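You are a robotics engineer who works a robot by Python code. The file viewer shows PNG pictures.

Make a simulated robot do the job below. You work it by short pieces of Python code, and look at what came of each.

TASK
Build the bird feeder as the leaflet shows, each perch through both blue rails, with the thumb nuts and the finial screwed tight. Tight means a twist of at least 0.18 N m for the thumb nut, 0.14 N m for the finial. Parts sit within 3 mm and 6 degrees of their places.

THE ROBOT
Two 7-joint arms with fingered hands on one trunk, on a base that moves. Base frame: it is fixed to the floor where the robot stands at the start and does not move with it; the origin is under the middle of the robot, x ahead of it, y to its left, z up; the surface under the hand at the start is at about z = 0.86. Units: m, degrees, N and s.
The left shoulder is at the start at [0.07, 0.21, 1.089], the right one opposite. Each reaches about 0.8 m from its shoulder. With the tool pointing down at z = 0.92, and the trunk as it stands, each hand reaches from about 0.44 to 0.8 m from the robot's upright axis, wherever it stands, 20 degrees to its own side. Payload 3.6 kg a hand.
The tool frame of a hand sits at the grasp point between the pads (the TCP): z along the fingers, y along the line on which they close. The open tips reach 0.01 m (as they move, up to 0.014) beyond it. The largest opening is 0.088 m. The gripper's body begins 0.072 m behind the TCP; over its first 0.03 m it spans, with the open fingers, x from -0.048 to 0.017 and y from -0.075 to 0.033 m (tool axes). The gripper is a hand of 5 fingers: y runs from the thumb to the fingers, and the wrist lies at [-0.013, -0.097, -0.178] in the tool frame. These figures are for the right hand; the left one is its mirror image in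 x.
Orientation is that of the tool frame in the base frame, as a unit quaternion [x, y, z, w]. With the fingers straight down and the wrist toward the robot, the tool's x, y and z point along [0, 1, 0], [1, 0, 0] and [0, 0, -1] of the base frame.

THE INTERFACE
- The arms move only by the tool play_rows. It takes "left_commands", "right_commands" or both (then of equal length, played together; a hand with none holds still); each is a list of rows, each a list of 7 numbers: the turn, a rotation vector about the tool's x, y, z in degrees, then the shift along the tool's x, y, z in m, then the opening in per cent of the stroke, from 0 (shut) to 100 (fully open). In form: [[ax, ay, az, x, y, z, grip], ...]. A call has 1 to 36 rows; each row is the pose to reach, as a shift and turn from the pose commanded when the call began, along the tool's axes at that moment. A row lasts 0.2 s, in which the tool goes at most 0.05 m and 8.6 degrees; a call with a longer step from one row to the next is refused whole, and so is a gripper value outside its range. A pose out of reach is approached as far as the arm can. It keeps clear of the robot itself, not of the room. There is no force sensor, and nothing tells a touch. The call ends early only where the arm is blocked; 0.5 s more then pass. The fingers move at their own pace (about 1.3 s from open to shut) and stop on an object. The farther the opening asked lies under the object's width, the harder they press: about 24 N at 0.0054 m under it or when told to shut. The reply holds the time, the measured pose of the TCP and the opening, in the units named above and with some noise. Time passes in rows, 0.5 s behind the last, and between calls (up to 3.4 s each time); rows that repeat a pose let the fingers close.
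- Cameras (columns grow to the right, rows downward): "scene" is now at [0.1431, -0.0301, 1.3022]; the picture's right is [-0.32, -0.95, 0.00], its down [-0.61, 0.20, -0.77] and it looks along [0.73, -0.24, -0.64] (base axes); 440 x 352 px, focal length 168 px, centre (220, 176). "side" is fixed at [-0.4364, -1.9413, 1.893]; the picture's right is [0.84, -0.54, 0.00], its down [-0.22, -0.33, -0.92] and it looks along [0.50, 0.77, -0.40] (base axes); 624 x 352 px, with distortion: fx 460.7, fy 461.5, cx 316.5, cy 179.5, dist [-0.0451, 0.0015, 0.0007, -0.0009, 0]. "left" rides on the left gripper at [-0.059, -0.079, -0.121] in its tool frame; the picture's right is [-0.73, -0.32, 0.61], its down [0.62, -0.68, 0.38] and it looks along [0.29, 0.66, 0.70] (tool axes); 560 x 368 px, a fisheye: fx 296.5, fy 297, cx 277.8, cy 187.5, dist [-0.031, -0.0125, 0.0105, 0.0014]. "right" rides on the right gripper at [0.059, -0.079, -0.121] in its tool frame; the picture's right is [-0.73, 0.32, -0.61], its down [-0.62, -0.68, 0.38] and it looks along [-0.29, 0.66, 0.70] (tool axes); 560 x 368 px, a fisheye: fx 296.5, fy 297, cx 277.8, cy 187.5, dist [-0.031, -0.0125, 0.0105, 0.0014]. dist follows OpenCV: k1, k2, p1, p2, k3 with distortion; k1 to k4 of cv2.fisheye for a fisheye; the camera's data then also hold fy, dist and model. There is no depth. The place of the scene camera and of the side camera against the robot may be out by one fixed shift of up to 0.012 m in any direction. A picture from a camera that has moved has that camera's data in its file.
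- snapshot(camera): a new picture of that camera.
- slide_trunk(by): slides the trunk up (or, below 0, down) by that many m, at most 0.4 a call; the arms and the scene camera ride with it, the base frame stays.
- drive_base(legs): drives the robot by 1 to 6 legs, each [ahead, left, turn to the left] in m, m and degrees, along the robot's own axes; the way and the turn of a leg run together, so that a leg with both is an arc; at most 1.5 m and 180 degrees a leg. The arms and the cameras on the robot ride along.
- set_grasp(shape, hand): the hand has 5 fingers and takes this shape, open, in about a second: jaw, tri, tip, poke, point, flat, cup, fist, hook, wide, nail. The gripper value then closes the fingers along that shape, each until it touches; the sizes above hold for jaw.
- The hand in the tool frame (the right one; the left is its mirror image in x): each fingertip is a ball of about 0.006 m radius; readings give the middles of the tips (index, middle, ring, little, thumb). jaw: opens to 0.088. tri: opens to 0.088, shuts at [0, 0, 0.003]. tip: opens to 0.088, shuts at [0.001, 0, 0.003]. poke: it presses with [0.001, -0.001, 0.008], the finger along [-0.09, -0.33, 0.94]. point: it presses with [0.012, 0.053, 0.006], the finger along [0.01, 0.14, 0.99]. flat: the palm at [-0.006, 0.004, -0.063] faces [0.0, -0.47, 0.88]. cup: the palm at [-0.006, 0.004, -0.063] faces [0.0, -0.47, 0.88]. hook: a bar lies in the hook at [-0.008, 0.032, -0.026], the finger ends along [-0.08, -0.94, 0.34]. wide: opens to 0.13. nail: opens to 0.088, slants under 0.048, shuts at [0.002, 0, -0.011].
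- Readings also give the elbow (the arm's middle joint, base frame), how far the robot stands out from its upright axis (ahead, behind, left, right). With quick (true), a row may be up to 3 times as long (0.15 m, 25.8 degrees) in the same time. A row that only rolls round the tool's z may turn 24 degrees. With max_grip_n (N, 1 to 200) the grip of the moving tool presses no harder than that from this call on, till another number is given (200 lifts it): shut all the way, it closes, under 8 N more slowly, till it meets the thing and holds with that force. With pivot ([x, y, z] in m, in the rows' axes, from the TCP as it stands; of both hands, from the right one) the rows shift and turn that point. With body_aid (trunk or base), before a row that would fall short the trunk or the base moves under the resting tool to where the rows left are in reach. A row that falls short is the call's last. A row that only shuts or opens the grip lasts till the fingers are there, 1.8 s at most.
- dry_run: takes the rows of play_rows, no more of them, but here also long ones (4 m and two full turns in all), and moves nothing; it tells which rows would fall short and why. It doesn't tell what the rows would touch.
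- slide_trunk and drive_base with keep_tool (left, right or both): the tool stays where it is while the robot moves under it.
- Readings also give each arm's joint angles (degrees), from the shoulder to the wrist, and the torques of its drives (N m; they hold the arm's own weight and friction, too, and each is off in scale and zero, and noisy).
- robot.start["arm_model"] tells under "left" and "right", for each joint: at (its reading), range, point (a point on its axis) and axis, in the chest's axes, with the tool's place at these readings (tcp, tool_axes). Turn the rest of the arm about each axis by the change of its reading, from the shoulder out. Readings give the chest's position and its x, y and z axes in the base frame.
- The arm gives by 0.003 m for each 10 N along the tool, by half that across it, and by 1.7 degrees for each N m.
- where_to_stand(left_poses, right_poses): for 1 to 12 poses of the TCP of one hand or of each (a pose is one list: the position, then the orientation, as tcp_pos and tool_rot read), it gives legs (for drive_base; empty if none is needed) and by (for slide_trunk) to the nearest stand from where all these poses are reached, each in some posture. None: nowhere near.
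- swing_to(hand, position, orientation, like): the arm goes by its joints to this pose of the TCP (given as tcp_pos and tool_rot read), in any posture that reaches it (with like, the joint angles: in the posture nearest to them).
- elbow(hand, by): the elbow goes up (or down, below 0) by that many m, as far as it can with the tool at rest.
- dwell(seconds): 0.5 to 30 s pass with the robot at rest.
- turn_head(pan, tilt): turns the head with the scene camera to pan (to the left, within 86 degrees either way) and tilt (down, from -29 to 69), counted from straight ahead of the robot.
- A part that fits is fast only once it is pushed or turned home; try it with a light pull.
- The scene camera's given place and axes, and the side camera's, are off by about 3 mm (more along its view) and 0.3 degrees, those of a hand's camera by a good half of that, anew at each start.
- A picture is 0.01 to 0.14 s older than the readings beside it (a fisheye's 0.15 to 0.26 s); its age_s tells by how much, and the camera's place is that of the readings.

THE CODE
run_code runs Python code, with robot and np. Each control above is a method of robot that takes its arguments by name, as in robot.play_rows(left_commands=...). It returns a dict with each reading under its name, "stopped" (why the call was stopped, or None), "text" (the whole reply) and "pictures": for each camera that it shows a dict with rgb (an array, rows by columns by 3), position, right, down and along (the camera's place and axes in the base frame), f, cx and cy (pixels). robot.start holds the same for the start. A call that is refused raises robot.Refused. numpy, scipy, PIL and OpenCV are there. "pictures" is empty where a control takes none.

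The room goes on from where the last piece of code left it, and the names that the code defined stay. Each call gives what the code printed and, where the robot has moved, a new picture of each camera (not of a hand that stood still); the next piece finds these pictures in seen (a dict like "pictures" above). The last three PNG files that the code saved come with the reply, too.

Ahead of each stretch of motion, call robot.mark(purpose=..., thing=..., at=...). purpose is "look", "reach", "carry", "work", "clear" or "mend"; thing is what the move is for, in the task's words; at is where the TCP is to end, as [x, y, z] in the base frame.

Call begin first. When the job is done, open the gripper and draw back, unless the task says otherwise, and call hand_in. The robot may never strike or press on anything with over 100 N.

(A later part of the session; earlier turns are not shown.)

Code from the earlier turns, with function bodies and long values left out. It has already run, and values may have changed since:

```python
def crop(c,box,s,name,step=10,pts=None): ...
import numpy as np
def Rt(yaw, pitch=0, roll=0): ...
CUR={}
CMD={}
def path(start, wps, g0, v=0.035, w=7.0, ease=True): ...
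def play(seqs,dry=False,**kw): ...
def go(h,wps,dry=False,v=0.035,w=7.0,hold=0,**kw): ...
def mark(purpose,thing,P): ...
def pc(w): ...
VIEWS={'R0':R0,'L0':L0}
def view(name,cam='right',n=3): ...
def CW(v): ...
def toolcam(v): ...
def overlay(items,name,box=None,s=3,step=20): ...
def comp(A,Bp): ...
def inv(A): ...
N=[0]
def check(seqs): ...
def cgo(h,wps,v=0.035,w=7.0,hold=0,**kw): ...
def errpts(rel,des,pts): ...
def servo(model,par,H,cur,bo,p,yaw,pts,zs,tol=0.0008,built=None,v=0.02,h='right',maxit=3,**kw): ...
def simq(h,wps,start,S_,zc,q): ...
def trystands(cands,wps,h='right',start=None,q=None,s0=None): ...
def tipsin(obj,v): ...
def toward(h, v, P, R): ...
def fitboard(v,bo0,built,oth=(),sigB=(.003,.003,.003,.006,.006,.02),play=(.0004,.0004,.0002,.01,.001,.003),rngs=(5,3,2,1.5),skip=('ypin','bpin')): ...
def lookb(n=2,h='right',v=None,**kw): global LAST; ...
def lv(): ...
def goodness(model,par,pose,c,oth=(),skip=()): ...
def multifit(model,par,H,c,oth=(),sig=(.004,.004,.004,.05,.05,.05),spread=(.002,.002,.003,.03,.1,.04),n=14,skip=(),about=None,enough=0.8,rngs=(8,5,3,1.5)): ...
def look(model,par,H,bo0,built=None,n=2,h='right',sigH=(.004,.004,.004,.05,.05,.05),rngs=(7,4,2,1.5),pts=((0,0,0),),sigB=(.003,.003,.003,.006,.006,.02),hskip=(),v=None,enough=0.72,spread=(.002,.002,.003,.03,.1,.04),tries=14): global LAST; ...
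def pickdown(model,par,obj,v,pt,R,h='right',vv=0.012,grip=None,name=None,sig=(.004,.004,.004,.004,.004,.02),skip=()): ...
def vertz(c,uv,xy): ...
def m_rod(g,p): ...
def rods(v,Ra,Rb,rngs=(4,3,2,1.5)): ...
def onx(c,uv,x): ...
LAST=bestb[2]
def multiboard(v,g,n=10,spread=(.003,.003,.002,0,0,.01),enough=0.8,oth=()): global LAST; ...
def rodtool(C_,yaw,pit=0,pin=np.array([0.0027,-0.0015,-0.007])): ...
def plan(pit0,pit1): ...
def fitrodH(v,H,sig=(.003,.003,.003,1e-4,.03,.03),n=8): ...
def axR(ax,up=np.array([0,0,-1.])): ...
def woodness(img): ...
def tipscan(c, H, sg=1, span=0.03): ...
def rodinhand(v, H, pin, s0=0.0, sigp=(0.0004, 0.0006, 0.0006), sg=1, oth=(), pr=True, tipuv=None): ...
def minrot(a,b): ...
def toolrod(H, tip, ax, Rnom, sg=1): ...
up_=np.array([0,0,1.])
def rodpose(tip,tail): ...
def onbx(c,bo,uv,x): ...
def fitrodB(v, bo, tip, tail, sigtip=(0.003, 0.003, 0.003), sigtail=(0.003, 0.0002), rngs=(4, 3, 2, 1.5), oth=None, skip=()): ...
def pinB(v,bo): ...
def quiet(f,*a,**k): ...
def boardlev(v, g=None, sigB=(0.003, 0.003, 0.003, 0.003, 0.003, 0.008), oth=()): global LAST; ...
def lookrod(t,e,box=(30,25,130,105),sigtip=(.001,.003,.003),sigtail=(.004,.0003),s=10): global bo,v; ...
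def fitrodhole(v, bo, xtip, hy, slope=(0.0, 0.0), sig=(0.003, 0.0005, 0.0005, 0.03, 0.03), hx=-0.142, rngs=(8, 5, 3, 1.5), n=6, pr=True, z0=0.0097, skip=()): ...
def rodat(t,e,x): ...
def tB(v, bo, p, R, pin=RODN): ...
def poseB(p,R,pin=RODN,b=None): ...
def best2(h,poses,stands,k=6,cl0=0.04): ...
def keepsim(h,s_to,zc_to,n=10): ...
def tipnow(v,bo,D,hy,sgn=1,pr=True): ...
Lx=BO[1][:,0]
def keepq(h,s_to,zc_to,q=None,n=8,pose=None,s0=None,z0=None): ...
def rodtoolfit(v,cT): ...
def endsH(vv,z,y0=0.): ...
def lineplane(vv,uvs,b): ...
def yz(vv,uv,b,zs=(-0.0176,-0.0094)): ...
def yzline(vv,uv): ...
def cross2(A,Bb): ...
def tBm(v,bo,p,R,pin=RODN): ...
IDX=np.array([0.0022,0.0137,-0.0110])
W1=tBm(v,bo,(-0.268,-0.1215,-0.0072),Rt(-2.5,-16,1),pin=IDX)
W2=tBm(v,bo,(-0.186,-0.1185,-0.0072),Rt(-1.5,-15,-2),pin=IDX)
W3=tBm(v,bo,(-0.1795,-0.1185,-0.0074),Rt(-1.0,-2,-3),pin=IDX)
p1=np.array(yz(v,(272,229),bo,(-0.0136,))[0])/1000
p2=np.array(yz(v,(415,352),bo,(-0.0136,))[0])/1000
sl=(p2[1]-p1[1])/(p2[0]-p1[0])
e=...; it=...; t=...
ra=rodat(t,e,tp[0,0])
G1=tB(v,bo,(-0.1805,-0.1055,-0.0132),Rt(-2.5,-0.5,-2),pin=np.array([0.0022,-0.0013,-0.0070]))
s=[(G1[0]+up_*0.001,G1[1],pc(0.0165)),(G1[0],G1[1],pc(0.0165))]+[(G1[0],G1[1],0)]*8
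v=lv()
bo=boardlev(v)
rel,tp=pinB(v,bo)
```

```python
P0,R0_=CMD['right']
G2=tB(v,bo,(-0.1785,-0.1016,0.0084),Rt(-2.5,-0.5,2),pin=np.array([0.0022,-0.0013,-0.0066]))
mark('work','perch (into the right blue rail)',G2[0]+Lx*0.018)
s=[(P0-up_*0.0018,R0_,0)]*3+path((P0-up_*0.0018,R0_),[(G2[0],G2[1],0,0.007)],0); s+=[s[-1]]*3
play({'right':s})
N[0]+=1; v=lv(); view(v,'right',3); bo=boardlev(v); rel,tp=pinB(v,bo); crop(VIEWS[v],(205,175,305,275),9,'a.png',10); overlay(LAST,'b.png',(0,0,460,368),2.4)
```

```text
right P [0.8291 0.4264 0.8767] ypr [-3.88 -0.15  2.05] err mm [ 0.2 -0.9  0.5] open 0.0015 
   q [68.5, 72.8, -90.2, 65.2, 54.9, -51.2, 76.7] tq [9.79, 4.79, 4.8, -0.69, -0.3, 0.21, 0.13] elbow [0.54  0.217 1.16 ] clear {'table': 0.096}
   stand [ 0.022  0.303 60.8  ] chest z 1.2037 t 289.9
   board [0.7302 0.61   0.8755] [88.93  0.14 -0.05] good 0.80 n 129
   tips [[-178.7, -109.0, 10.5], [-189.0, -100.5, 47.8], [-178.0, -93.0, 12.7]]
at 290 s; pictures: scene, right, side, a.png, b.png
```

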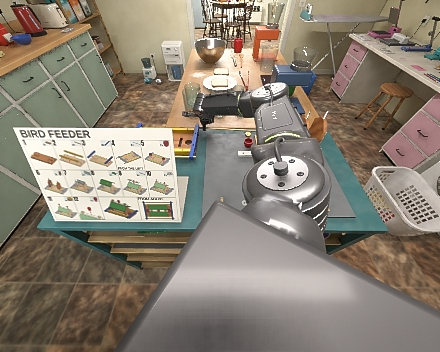

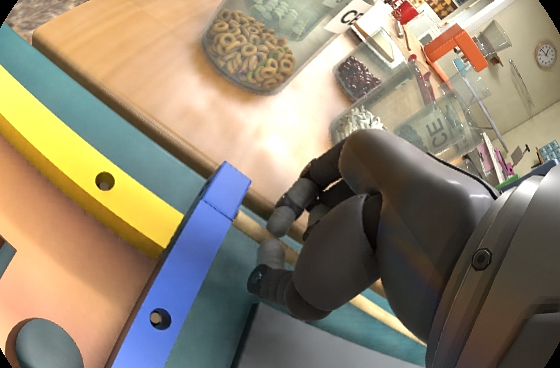

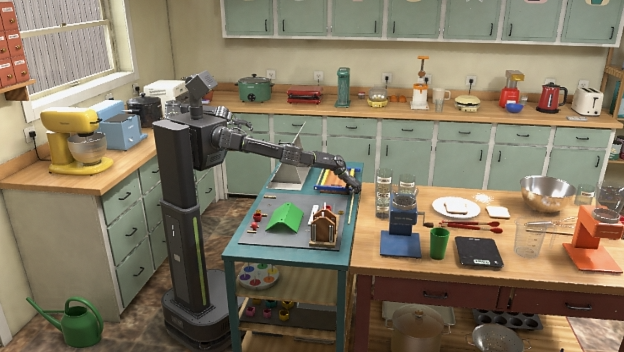

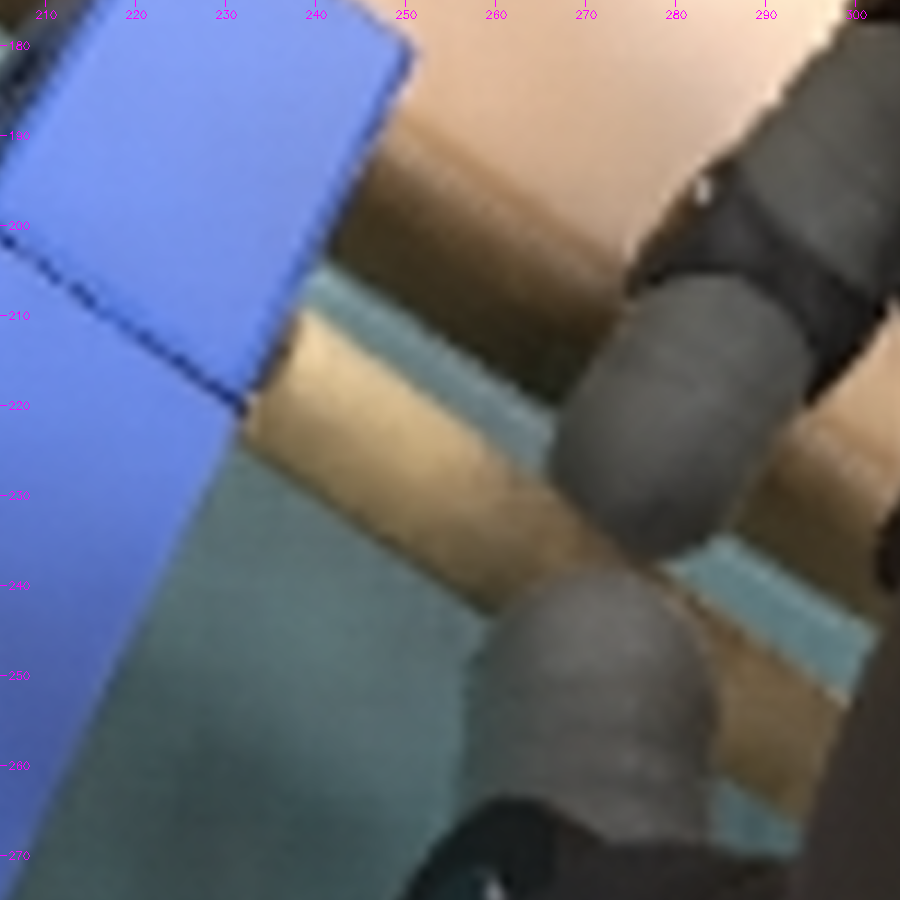

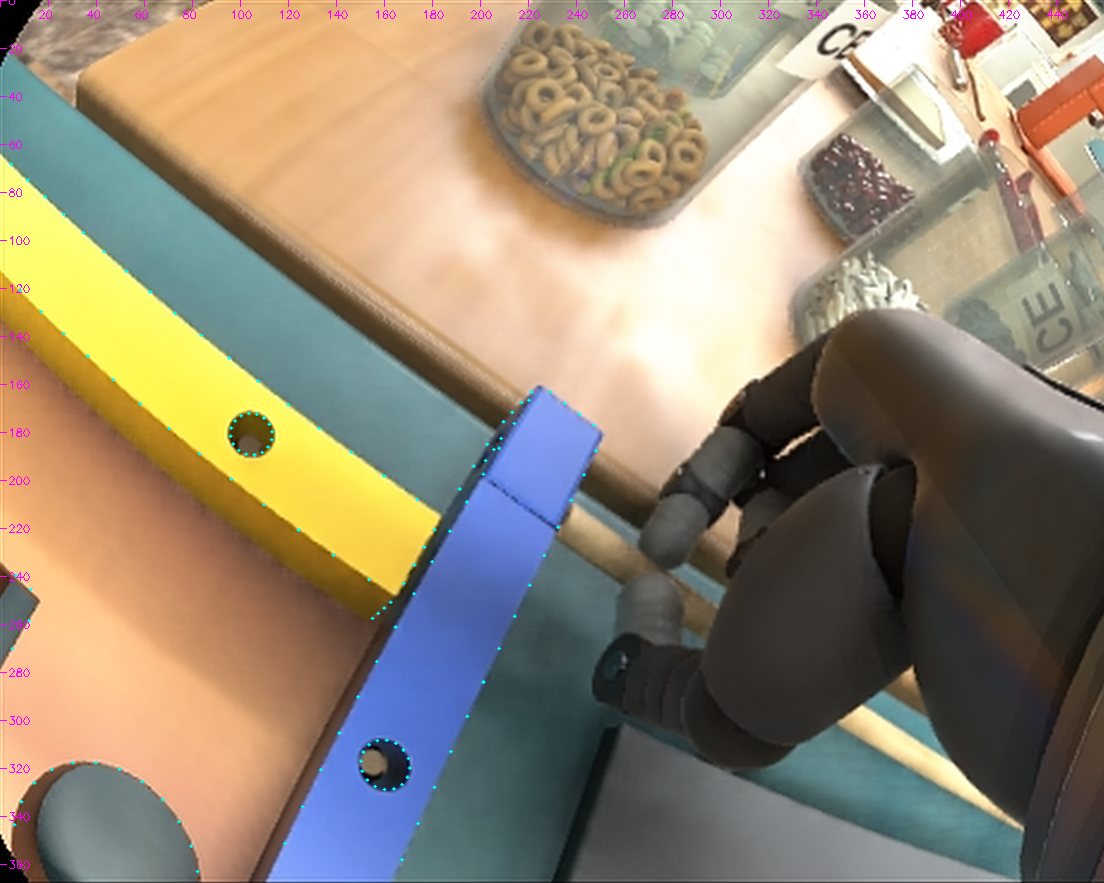

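```python
def rodline(vv,b,uvs,zs):
    return [np.array(yz(vv,p,b,(z,))[0]) for p,z in zip(uvs,zs)]
b71=quiet(boardlev,'v71'); r71=comp(inv(b71),toolcam('v71'))
t1,e1,it1=fitrodB('v71',b71,(-0.1586,-0.106,-0.0136),(-0.090,-0.0136),sigtip=(.0003,.003,.0002),sigtail=(.004,.0002),rngs=(6,4,2,1.5),skip=('end',))
ra=rodat(t1,e1,-0.181); inT=(ra-r71[0])@r71[1]; print('v71 rod',ra*1000,'in tool',inT*1000, 'tips mid tool',(VIEWS['v71']['tips'][[0,4]].mean(0)*1000))
bo=boardlev(v); rel=comp(inv(bo),toolcam(v)); pr_=rel[0]+rel[1]@inT; print('pred',pr_*1000,'tips mid tool',(VIEWS[v]['tips'][[0,4]].mean(0)*1000))
tz=pr_[2]+0.022*0.066
t,e,it=fitrodB(v,bo,(-0.156,pr_[1],tz),(-0.095,-0.0136),sigtip=(.0003,.003,.0003),sigtail=(.006,.0002),rngs=(8,5,3,1.5),skip=('end',)); print(rodat(t,e,pr_[0])*1000)
overlay(it+LAST,'a.png',(195,165,305,275),9); overlay(it,'b.png',(330,280,440,368),8)
```

```text
v71 tip [-158.6 -105.5  -13.6] tail [-478.2  -89.8  -13.6] sd [0.3 0.3 0.2 0.4 0.2] good 0.96
v71 rod [-181.         -104.36242332  -13.59317718] in tool [ 2.37711709 -2.32217782 -4.89886679] tips mid tool [  2.15  -1.85 -10.75]
   board [0.7302 0.61   0.8755] [88.93  0.14 -0.05] good 0.80 n 129
pred [-178.13544847 -101.02351956    5.1147703 ] tips mid tool [  2.4   -2.4  -11.35]
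v72 tip [-156.  -100.7    6.6] tail [-475.3 -105.4  -13.6] sd [0.3 0.3 0.3 0.6 0.2] good 0.77
[-178.13544847 -101.04873644    5.19361784]
at 290 s; pictures: a.png, b.png
```

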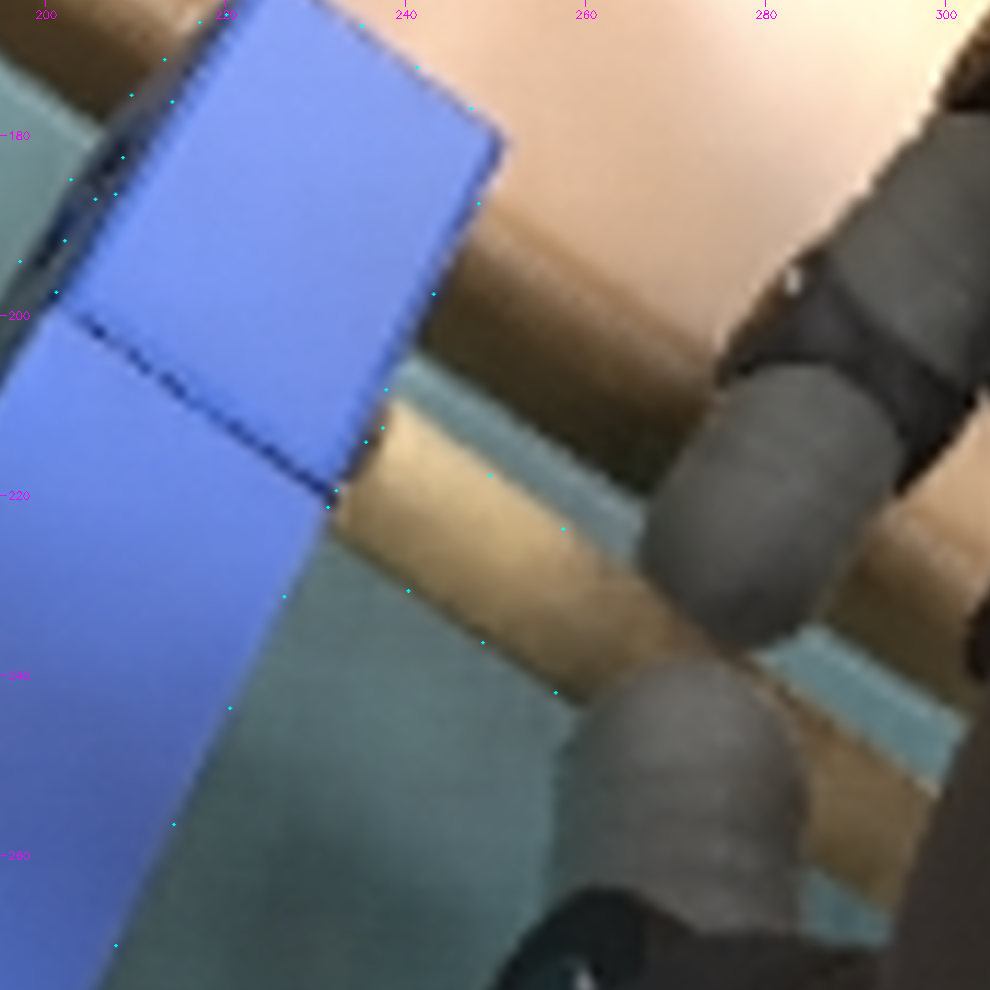

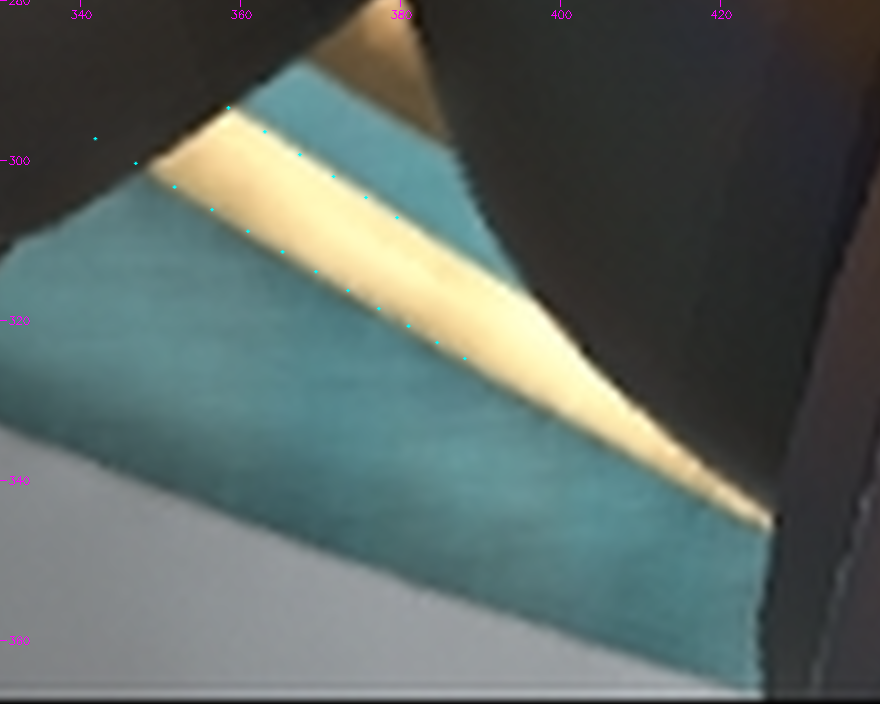

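```python
P0,R0_=CMD['right']
go('right',[(P0+bo[1]@np.array([0.002,-0.0015,0.0029]),R0_,0,0.004)],hold=3)
N[0]+=1; v=lv(); view(v,'right',3); bo=boardlev(v); rel,tp=pinB(v,bo); pr_=rel[0]+rel[1]@inT; print('pred',pr_*1000)
t,e,it=fitrodB(v,bo,(pr_[0]+0.0222,pr_[1],pr_[2]+0.0015),(e[1],-0.0136),sigtip=(.0003,.003,.0003),sigtail=(.006,.0002),rngs=(8,5,3,1.5),skip=('end',)); print(rodat(t,e,pr_[0])*1000)
overlay(it+LAST,'a.png',(195,165,305,275),9)
```

```text
right P [0.8312 0.4285 0.8793] ypr [-3.88 -0.15  2.05] err mm [ 0.7 -0.7  0.2] open 0.0015 
   q [68.9, 72.6, -90.0, 64.8, 55.1, -51.6, 76.1] tq [10.0, 4.29, 4.69, -0.63, -0.36, 0.15, 0.12] elbow [0.541 0.218 1.162] clear {'jars': 0.12, 'table': 0.099}
   stand [ 0.022  0.303 60.8  ] chest z 1.2037 t 290.8
   board [0.731  0.6111 0.8775] [89.06  0.16 -0.07] good 0.82 n 137
   tips [[-177.2, -110.3, 13.3], [-187.6, -101.8, 50.6], [-176.9, -94.8, 13.9]]
pred [-176.63737651 -102.33944173    7.90240435]
v73 tip [-154.4 -102.2    9.4] tail [-473.6 -105.1  -13.6] sd [0.3 0.3 0.3 0.5 0.2] good 0.89
[-176.63737651 -102.3995698     7.81957083]
at 291 s; pictures: scene, right, side, a.png
```

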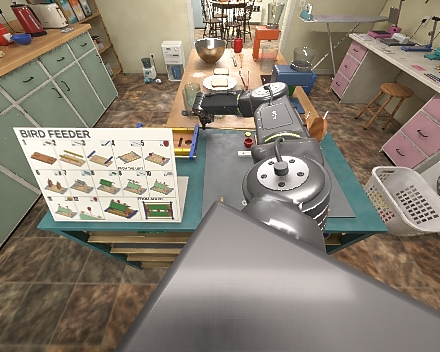

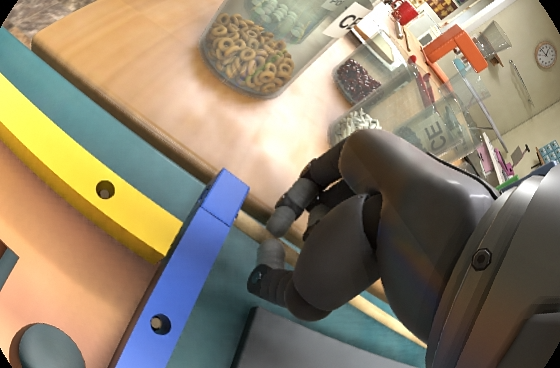

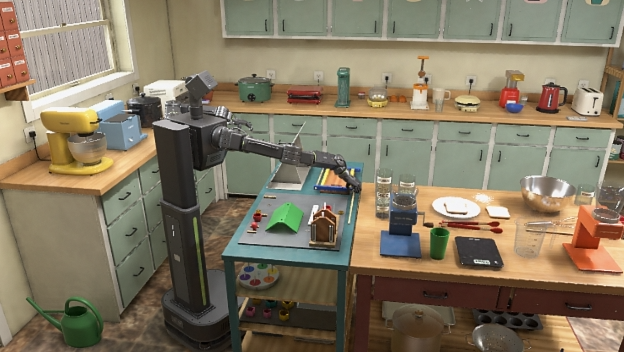

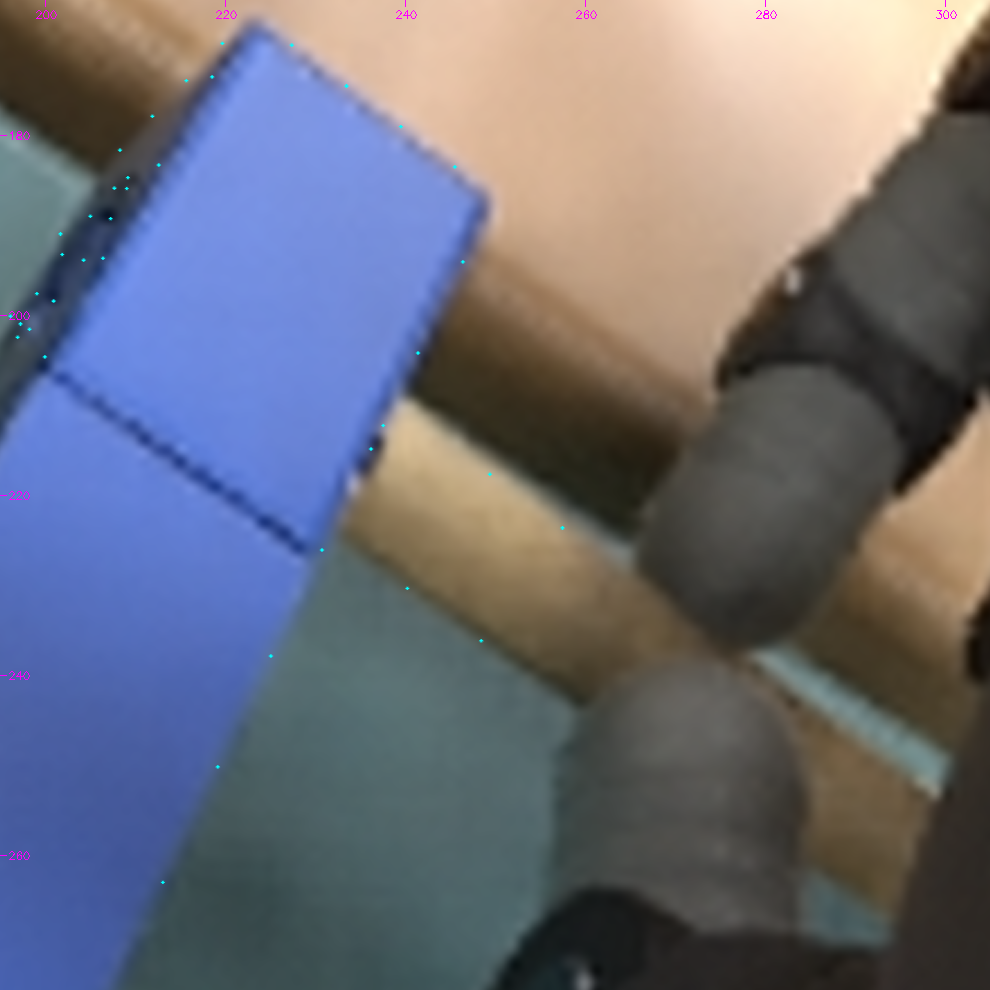

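```python
P0,R0_=CMD['right']; bprev=bo
go('right',[(P0+bo[1]@np.array([0.003,0,0.0005]),R0_,0,0.003),(P0+bo[1]@np.array([0.0165,0,0.0012]),R0_,0,0.003)],hold=3)
N[0]+=1; v=lv(); view(v,'right',3); bo=boardlev(v); rel,tp=pinB(v,bo); print(VIEWS[v]['tips'][[0,4]]*1000)
overlay(LAST,'a.png',(205,175,305,285),9); overlay(LAST,'b.png',(0,0,460,368),2.4)
```

```text
right P [0.831  0.4433 0.8812] ypr [-3.77 -0.23  1.83] err mm [ 0.2 -2.4  1. ] open 0.0015 
   q [69.4, 70.2, -89.4, 62.8, 55.0, -52.7, 75.8] tq [10.65, 4.03, 4.52, -0.81, -0.38, 0.24, 0.13] elbow [0.542 0.229 1.159] clear {'jars': 0.119, 'table': 0.101}
   stand [ 0.022  0.303 60.8  ] chest z 1.2037 t 293.1
   board [0.7295 0.6104 0.8756] [89.39  0.05 -0.09] good 0.86 n 134
   tips [[-161.4, -109.7, 15.0], [-172.3, -101.4, 52.1], [-160.2, -94.5, 15.3]]
[[  3.1   5.4 -10.5]
 [  3.4  -9.9 -10.7]]
at 293 s; pictures: scene, right, side, a.png, b.png
```

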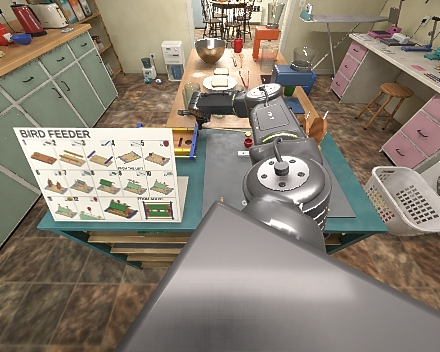

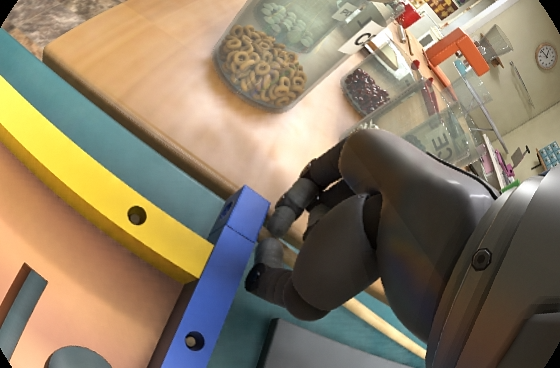

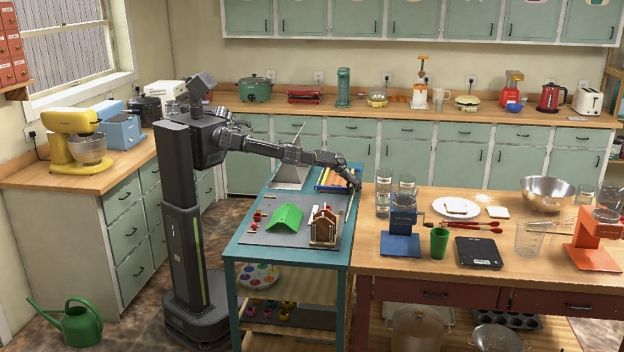

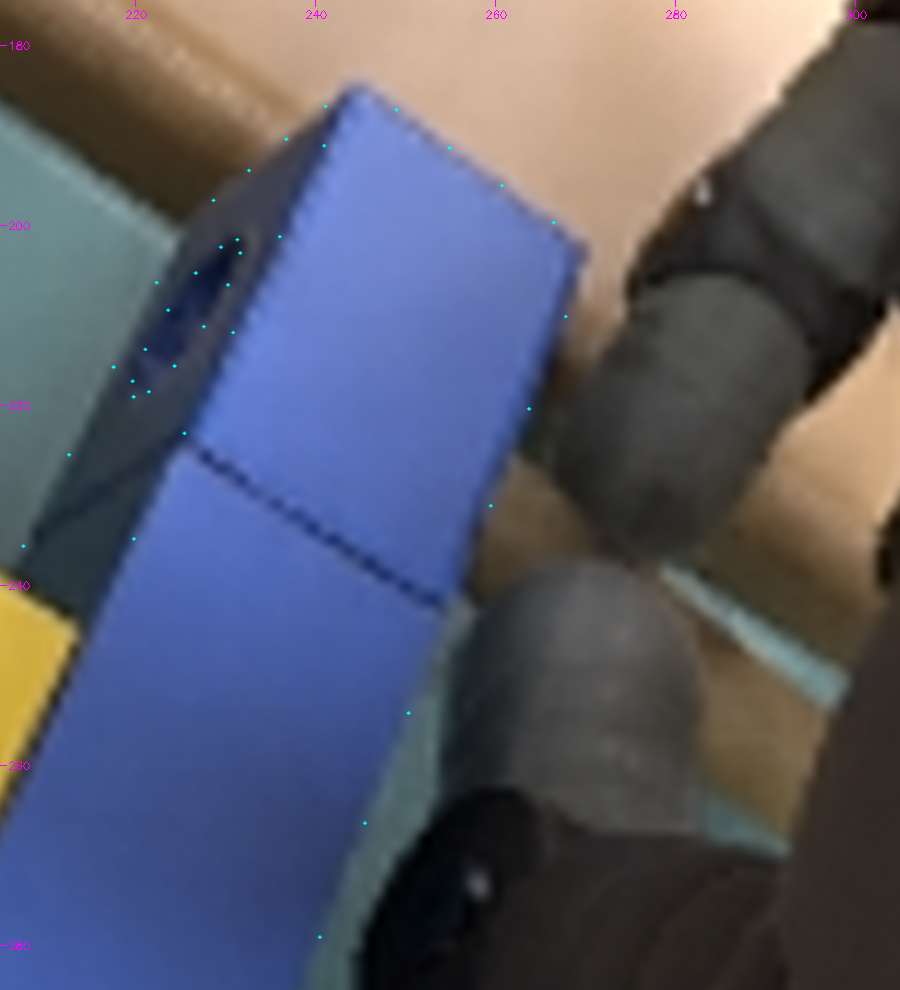

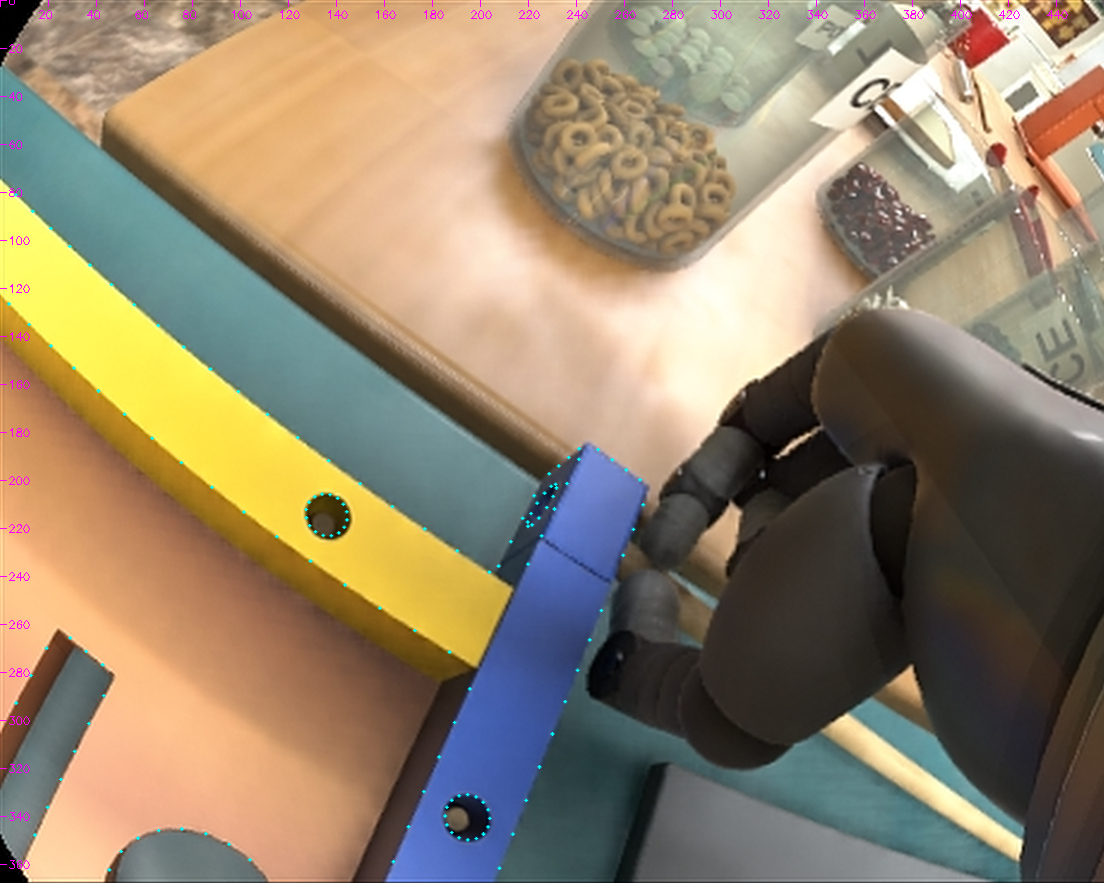

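```python
P0,R0_=CMD['right']
Hv=tB(v,bo,(-0.288,-0.098,0.007),Rt(-2.5,-8,4))
mark('reach','perch',Hv[0]-up_*0.008)
s=[(P0,R0_,pc(0.018))]*5+path((P0,R0_),[(P0+up_*0.009-Lx*0.005,R0_,None,0.005),(Hv[0],Hv[1],None,0.022)],pc(0.018)); s+=[s[-1]]*4
assert check({'right':s}); play({'right':s})
N[0]+=1; v=lv(); view(v,'right',3); bo=boardlev(v); rel,tp=pinB(v,bo)
t,e,it=fitrodhole(v,bo,-0.138,-0.1022,slope=(-0.03,0.073),sig=(.0005,.0005,.0003,.03,.002),z0=0.0097,n=10,skip=('end',)); ra=rodat(t,e,tp[0,0]); print(ra*1000,'in tool',(ra-rel[0])@rel[1]*1000)
overlay(it+LAST,'a.png',(0,0,460,368),2.4)
```

```text
right P [0.8254 0.3174 0.8768] ypr [-2.93 -7.79  3.67] err mm [ 1.9 -2.1  0.8] open 0.0179 
   q [62.2, 86.4, -88.4, 67.4, 74.0, -43.6, 58.9] tq [6.42, 6.12, 4.4, -1.55, -0.22, 0.31, 0.18] elbow [0.524 0.15  1.185] clear {'jars': 0.108, 'panes': 0.088, 'table': 0.102}
   stand [ 0.022  0.303 60.8  ] chest z 1.2044 t 298.1
   board [0.7295 0.611  0.8769] [89.19  0.04 -0.02] good 0.84 n 45
   tips [[-289.8, -116.6, 5.6], [-300.4, -102.0, 37.4], [-288.9, -86.0, 10.1]]
v75 tip [-137.9 -103.2   10.2] tail [-456.7  -87.2  -12.9] in hole [-0.8  0.2] slopes deg [-2.87  4.14] sd [0.5 0.1 0.3] [0.06 0.11] good 0.95
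[-289.80645146  -95.5582996    -0.78756961] in tool [ 0.63929744 -4.68370855 -1.15108052]
at 298 s; pictures: scene, right, side, a.png
```

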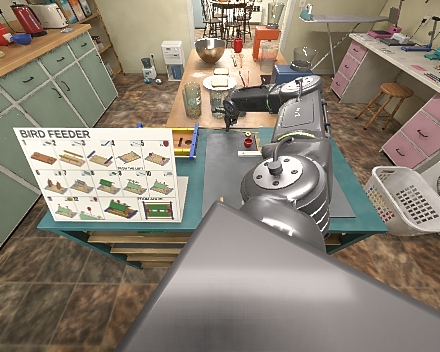

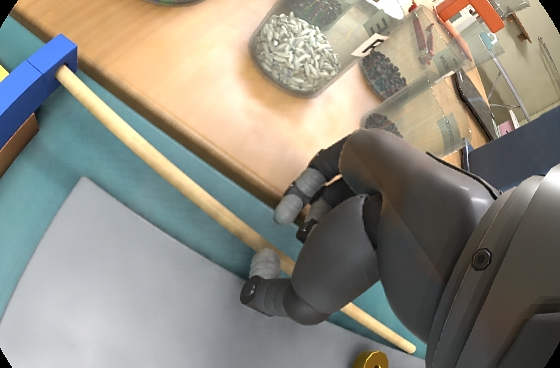

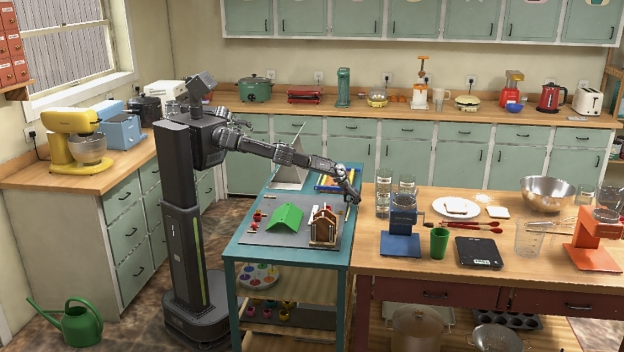

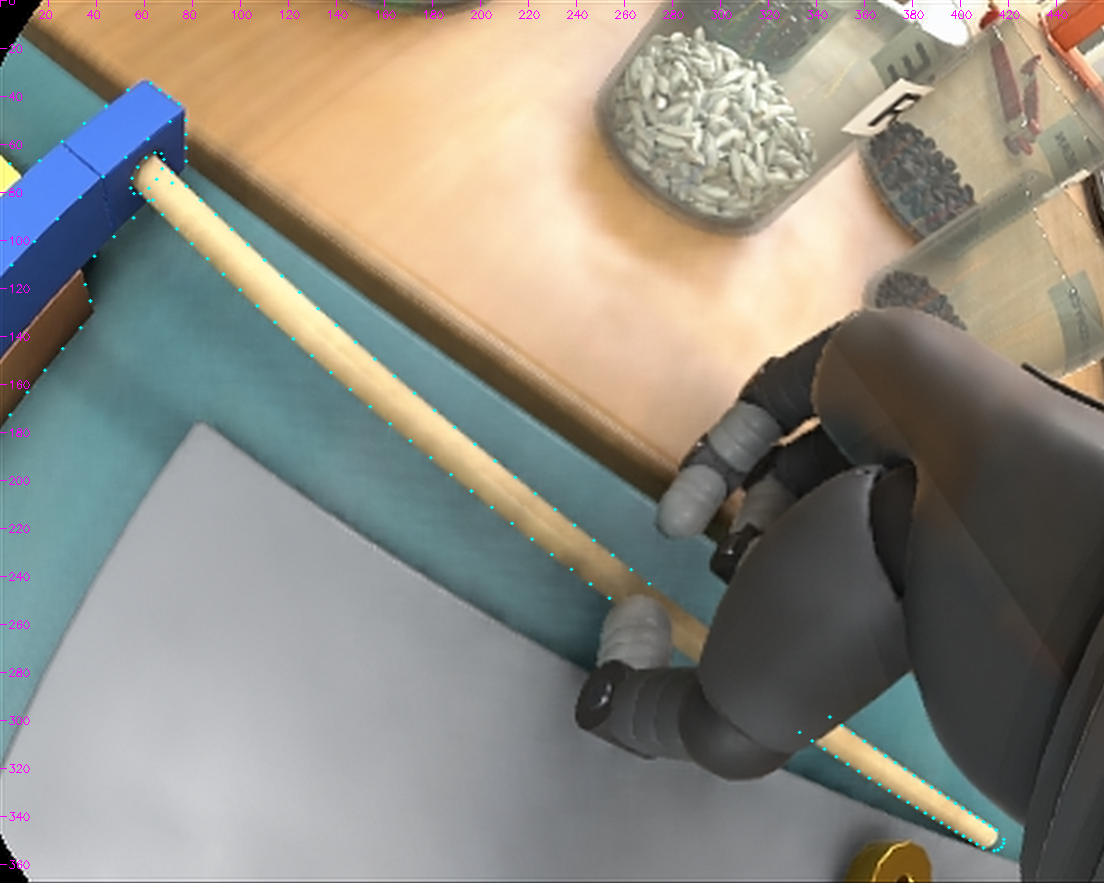

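```python
gp=rodat(t,e,-0.317); print(gp)
G1=tB(v,bo,gp+[0,0,0.0002],Rt(-3.5,-10,4))
s=path(CMD['right'],[(G1[0]+up_*0.005+Lx*0.003,G1[1],None,0.012),(G1[0],G1[1],None,0.005)],pc(0.018)); s+=[s[-1]]*3
assert check({'right':s}); play({'right':s})
N[0]+=1; v=lv(); view(v,'right',3); bo=boardlev(v); rel,tp=pinB(v,bo)
t,e,it=fitrodhole(v,bo,-0.137,-0.1022,slope=((t[1]-e[1])/0.32,0.073),sig=(.0005,.0005,.0003,.02,.002),z0=0.0097,n=6,skip=('end',)); ra=rodat(t,e,tp[0,0]); print(ra*1000,'in tool',(ra-rel[0])@rel[1]*1000)
print('tail',yz(v,tipscan(CW(v),it[0][2],-1,0.015)[0],bo,(-0.0136+0.002,)))
overlay(it+LAST,'a.png',(0,0,460,368),2.4)
```

```text
[-0.317      -0.09419422 -0.00275294]
right P [0.8157 0.2911 0.8696] ypr [-4.59 -9.85  4.12] err mm [-1.6 -0.1  0.5] open 0.0179 
   q [60.2, 89.2, -89.1, 68.2, 78.3, -42.1, 57.3] tq [5.83, 7.4, 4.32, -1.27, -0.19, 0.29, 0.14] elbow [0.52  0.135 1.19 ] clear {'jars': 0.112, 'panes': 0.064, 'table': 0.098}
   stand [ 0.022  0.303 60.8  ] chest z 1.2044 t 300.0
   board [0.731  0.612  0.8752] [89.12  0.01  0.  ] good 0.73 n 33
   tips [[-318.9, -108.8, 1.3], [-329.3, -95.0, 33.5], [-317.3, -78.3, 6.9]]
v76 tip [-136.9 -103.1   10.3] tail [-455.7  -87.9  -12.5] in hole [-0.6  0.3] slopes deg [-2.73  4.09] sd [0.5 0.2 0.3] [0.06 0.11] good 0.94
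[-318.93503079  -94.42459969   -2.68249597] in tool [ 0.66163488  1.87418951 -3.98642656]
tail [[-457.8, -87.4, -11.6]]
at 300 s; pictures: scene, right, side, a.png
```

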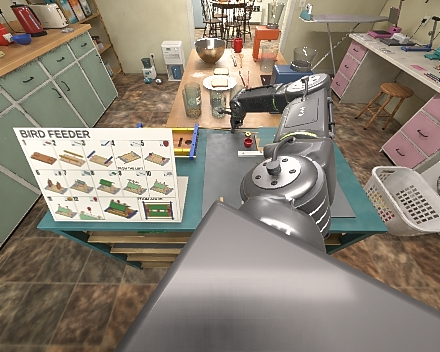

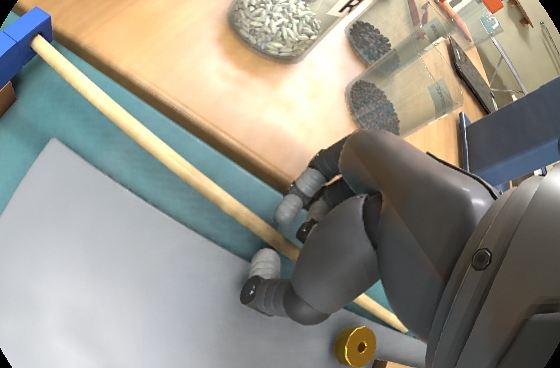

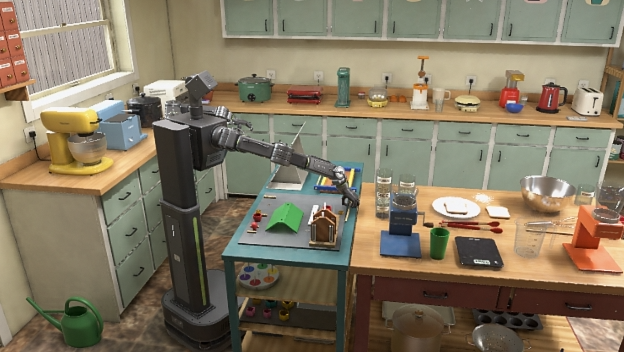

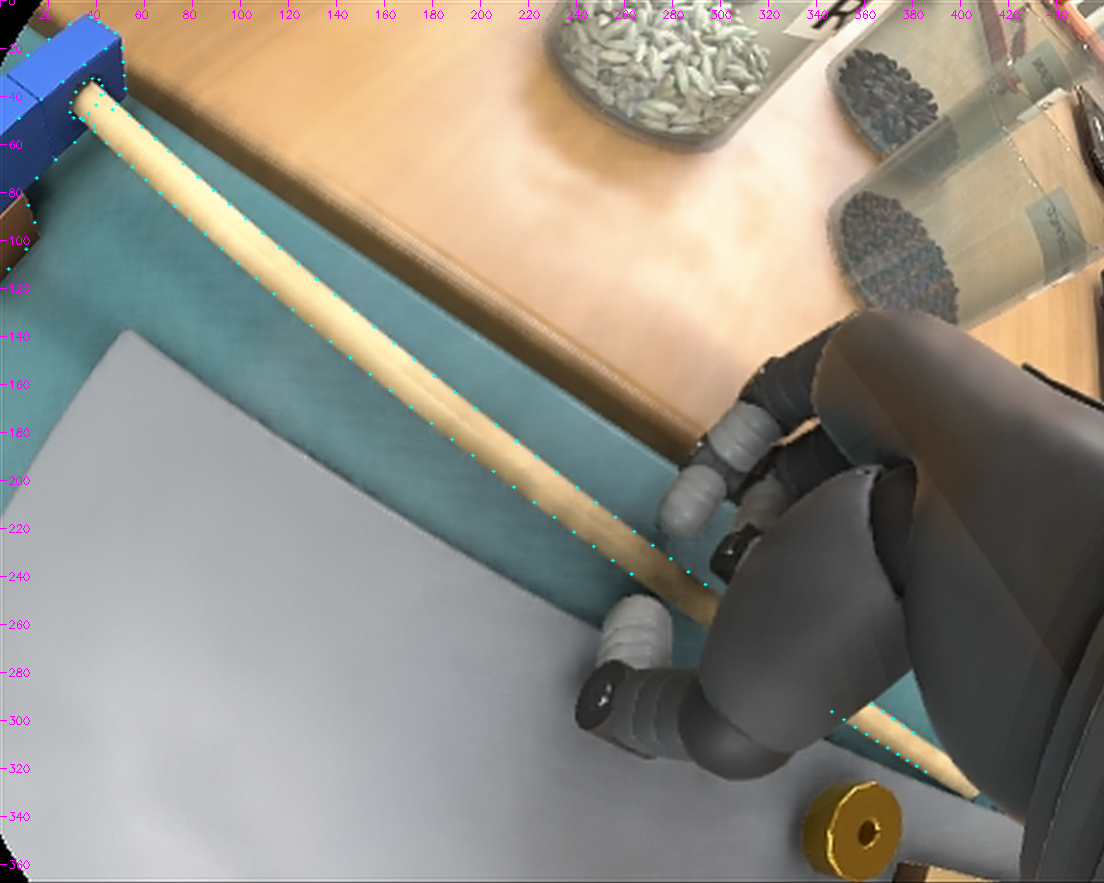

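```python
P0,R0_=CMD['right']; P1=P0+R0_@np.array([0,0.0026,0.0022])
play({'right':[(P1,R0_,pc(0.018))]*2+[(P1,R0_,0)]*7},max_grip_n=5); print(CUR['right_opening'])
assert CUR['right_opening']>0.001
pinq=np.array([0.0025,-0.0015,-0.0062])
G2=tB(v,bo,(-0.305,-0.1022,0.0085),Rt(-1.5,-10,0.8),pin=pinq); G3=tB(v,bo,(-0.205,-0.1022,0.0095),Rt(-1.5,-10,0.3),pin=pinq)
mark('work','perch (push it on through the rail)',G3[0]+Lx*0.04)
cgo('right',[(G2[0],G2[1],0,0.005),(G3[0],G3[1],0,0.014)],hold=3)
N[0]+=1; v=lv(); view(v,'right',3); bo=boardlev(v); rel,tp=pinB(v,bo)
t,e,it=fitrodhole(v,bo,tp[0,0]+0.181,-0.1022,sig=(.003,.0005,.0003,.02,.01),z0=0.0095); ra=rodat(t,e,tp[0,0]); print(ra*1000,'in tool',(ra-rel[0])@rel[1]*1000)
overlay(it+LAST,'a.png',(0,0,460,368),2.4)
```

```text
right P [0.8187 0.2906 0.8674] ypr [-4.59 -9.85  4.12] err mm [-0.8 -0.5  0.9] open 0.0022 
   q [59.9, 88.7, -89.3, 67.2, 78.9, -41.7, 56.7] tq [5.19, 6.9, 4.49, -1.07, -0.09, 0.17, 0.13] elbow [0.518 0.137 1.188] clear {'jars': 0.11, 'panes': 0.062, 'table': 0.095}
   stand [ 0.022  0.303 60.8  ] chest z 1.2044 t 303.1
0.0022
right P [0.8322 0.4018 0.8772] ypr [ -2.45 -10.14   0.21] err mm [ 0.3 -0.8  1.3] open 0.0024 
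   q [69.1, 71.3, -88.3, 54.3, 72.2, -53.8, 56.0] tq [10.41, 4.0, 4.42, -0.83, -0.15, 0.3, 0.05] elbow [0.539 0.227 1.159] clear {'jars': 0.093, 'table': 0.106}
   stand [ 0.022  0.303 60.8  ] chest z 1.2047 t 306.6
   board [0.7288 0.6104 0.8758] [89.36  0.03 -0.04] good 0.82 n 99
   tips [[-202.5, -113.6, 8.1], [-213.2, -112.2, 48.1], [-203.1, -98.3, 14.0]]
v77 tip [-24.8 -98.2   9.4] tail [-344.7 -107.7    9.6] in hole [0.5 0. ] slopes deg [ 1.7  -0.04] sd [1.1 0.1 0.3] [0.19 0.49] good 0.78
[-202.4829246  -103.45699523    9.54297604] in tool [ 3.08678726 -4.34523334 -8.50341764]
at 307 s; pictures: scene, right, side, a.png
```

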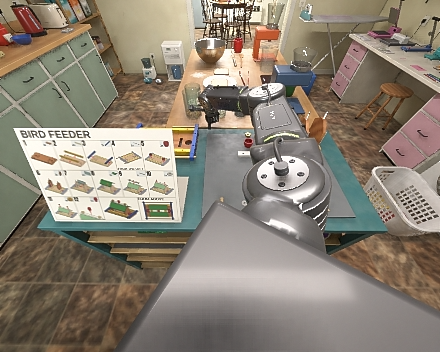

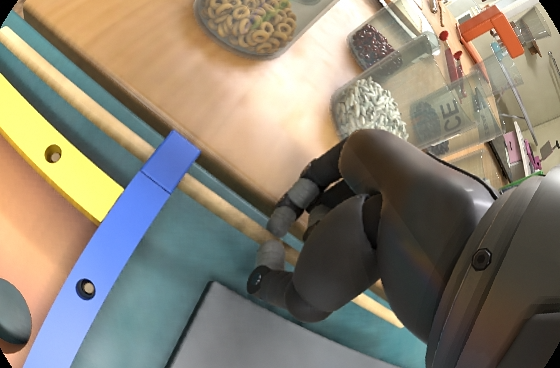

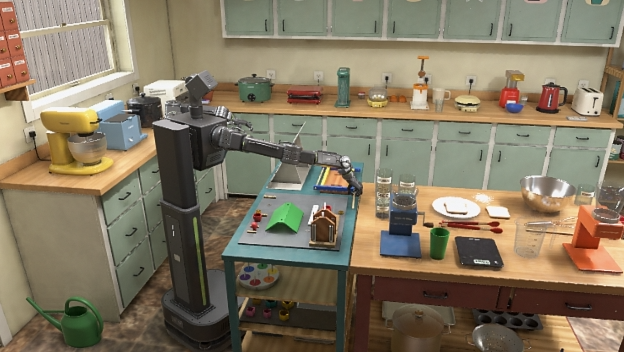

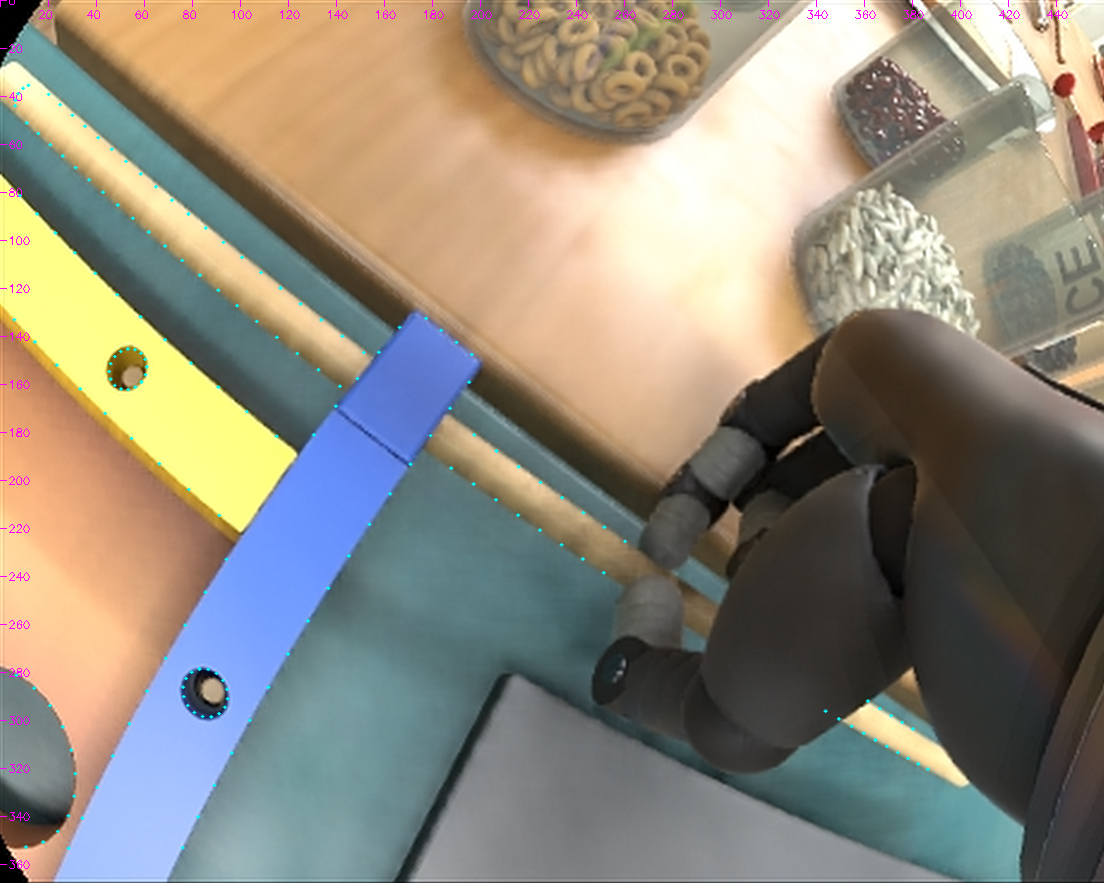

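```python
mid=tp[[0,2]].mean(0); print(mid*1000, 'tail',yz(v,(402.5,326),bo,(0.0,)))
rp=rel[0]+rel[1]@pinq; print('rod pt',rp*1000)
G3=tB(v,bo,(-0.185,-0.1022,0.0094),Rt(-1.0,-10,0.3),pin=pinq); G4=tB(v,bo,(-0.1645,-0.1022,0.0094),Rt(-1.0,-10,0.3),pin=pinq)
cgo('right',[(G3[0],G3[1],0,0.008),(G4[0],G4[1],0,0.008)],hold=3)
N[0]+=1; v=lv(); view(v,'right',3); bo=boardlev(v); rel,tp=pinB(v,bo); rp=rel[0]+rel[1]@pinq; print('rod pt',rp*1000)
overlay(LAST,'a.png',(0,0,460,368),2.4); crop(VIEWS[v],(380,305,420,345),16,'b.png',5)
```

```text
[-202.8059289  -105.95484465   11.066366  ] tail [[-341.7, -109.4, 0.0]]
rod pt [-203.13138244 -105.82730532    6.76691095]
right P [0.8294 0.4407 0.8796] ypr [-2.08 -9.88  0.26] err mm [ 0.6 -0.5  1.1] open 0.0021 
   q [70.4, 66.1, -87.5, 51.1, 70.0, -55.7, 57.4] tq [10.54, 3.08, 4.1, -0.74, -0.21, 0.34, 0.14] elbow [0.542 0.254 1.157] clear {'jars': 0.097, 'table': 0.108}
   stand [ 0.022  0.303 60.8  ] chest z 1.2047 t 308.9
   board [0.73   0.6109 0.8743] [89.4  -0.01 -0.08] good 0.83 n 144
   tips [[-164.4, -110.0, 11.2], [-175.2, -108.3, 51.1], [-164.7, -93.6, 16.9]]
rod pt [-165.06766332 -102.22952182    9.74508202]
at 309 s; pictures: scene, right, side, a.png, b.png
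```

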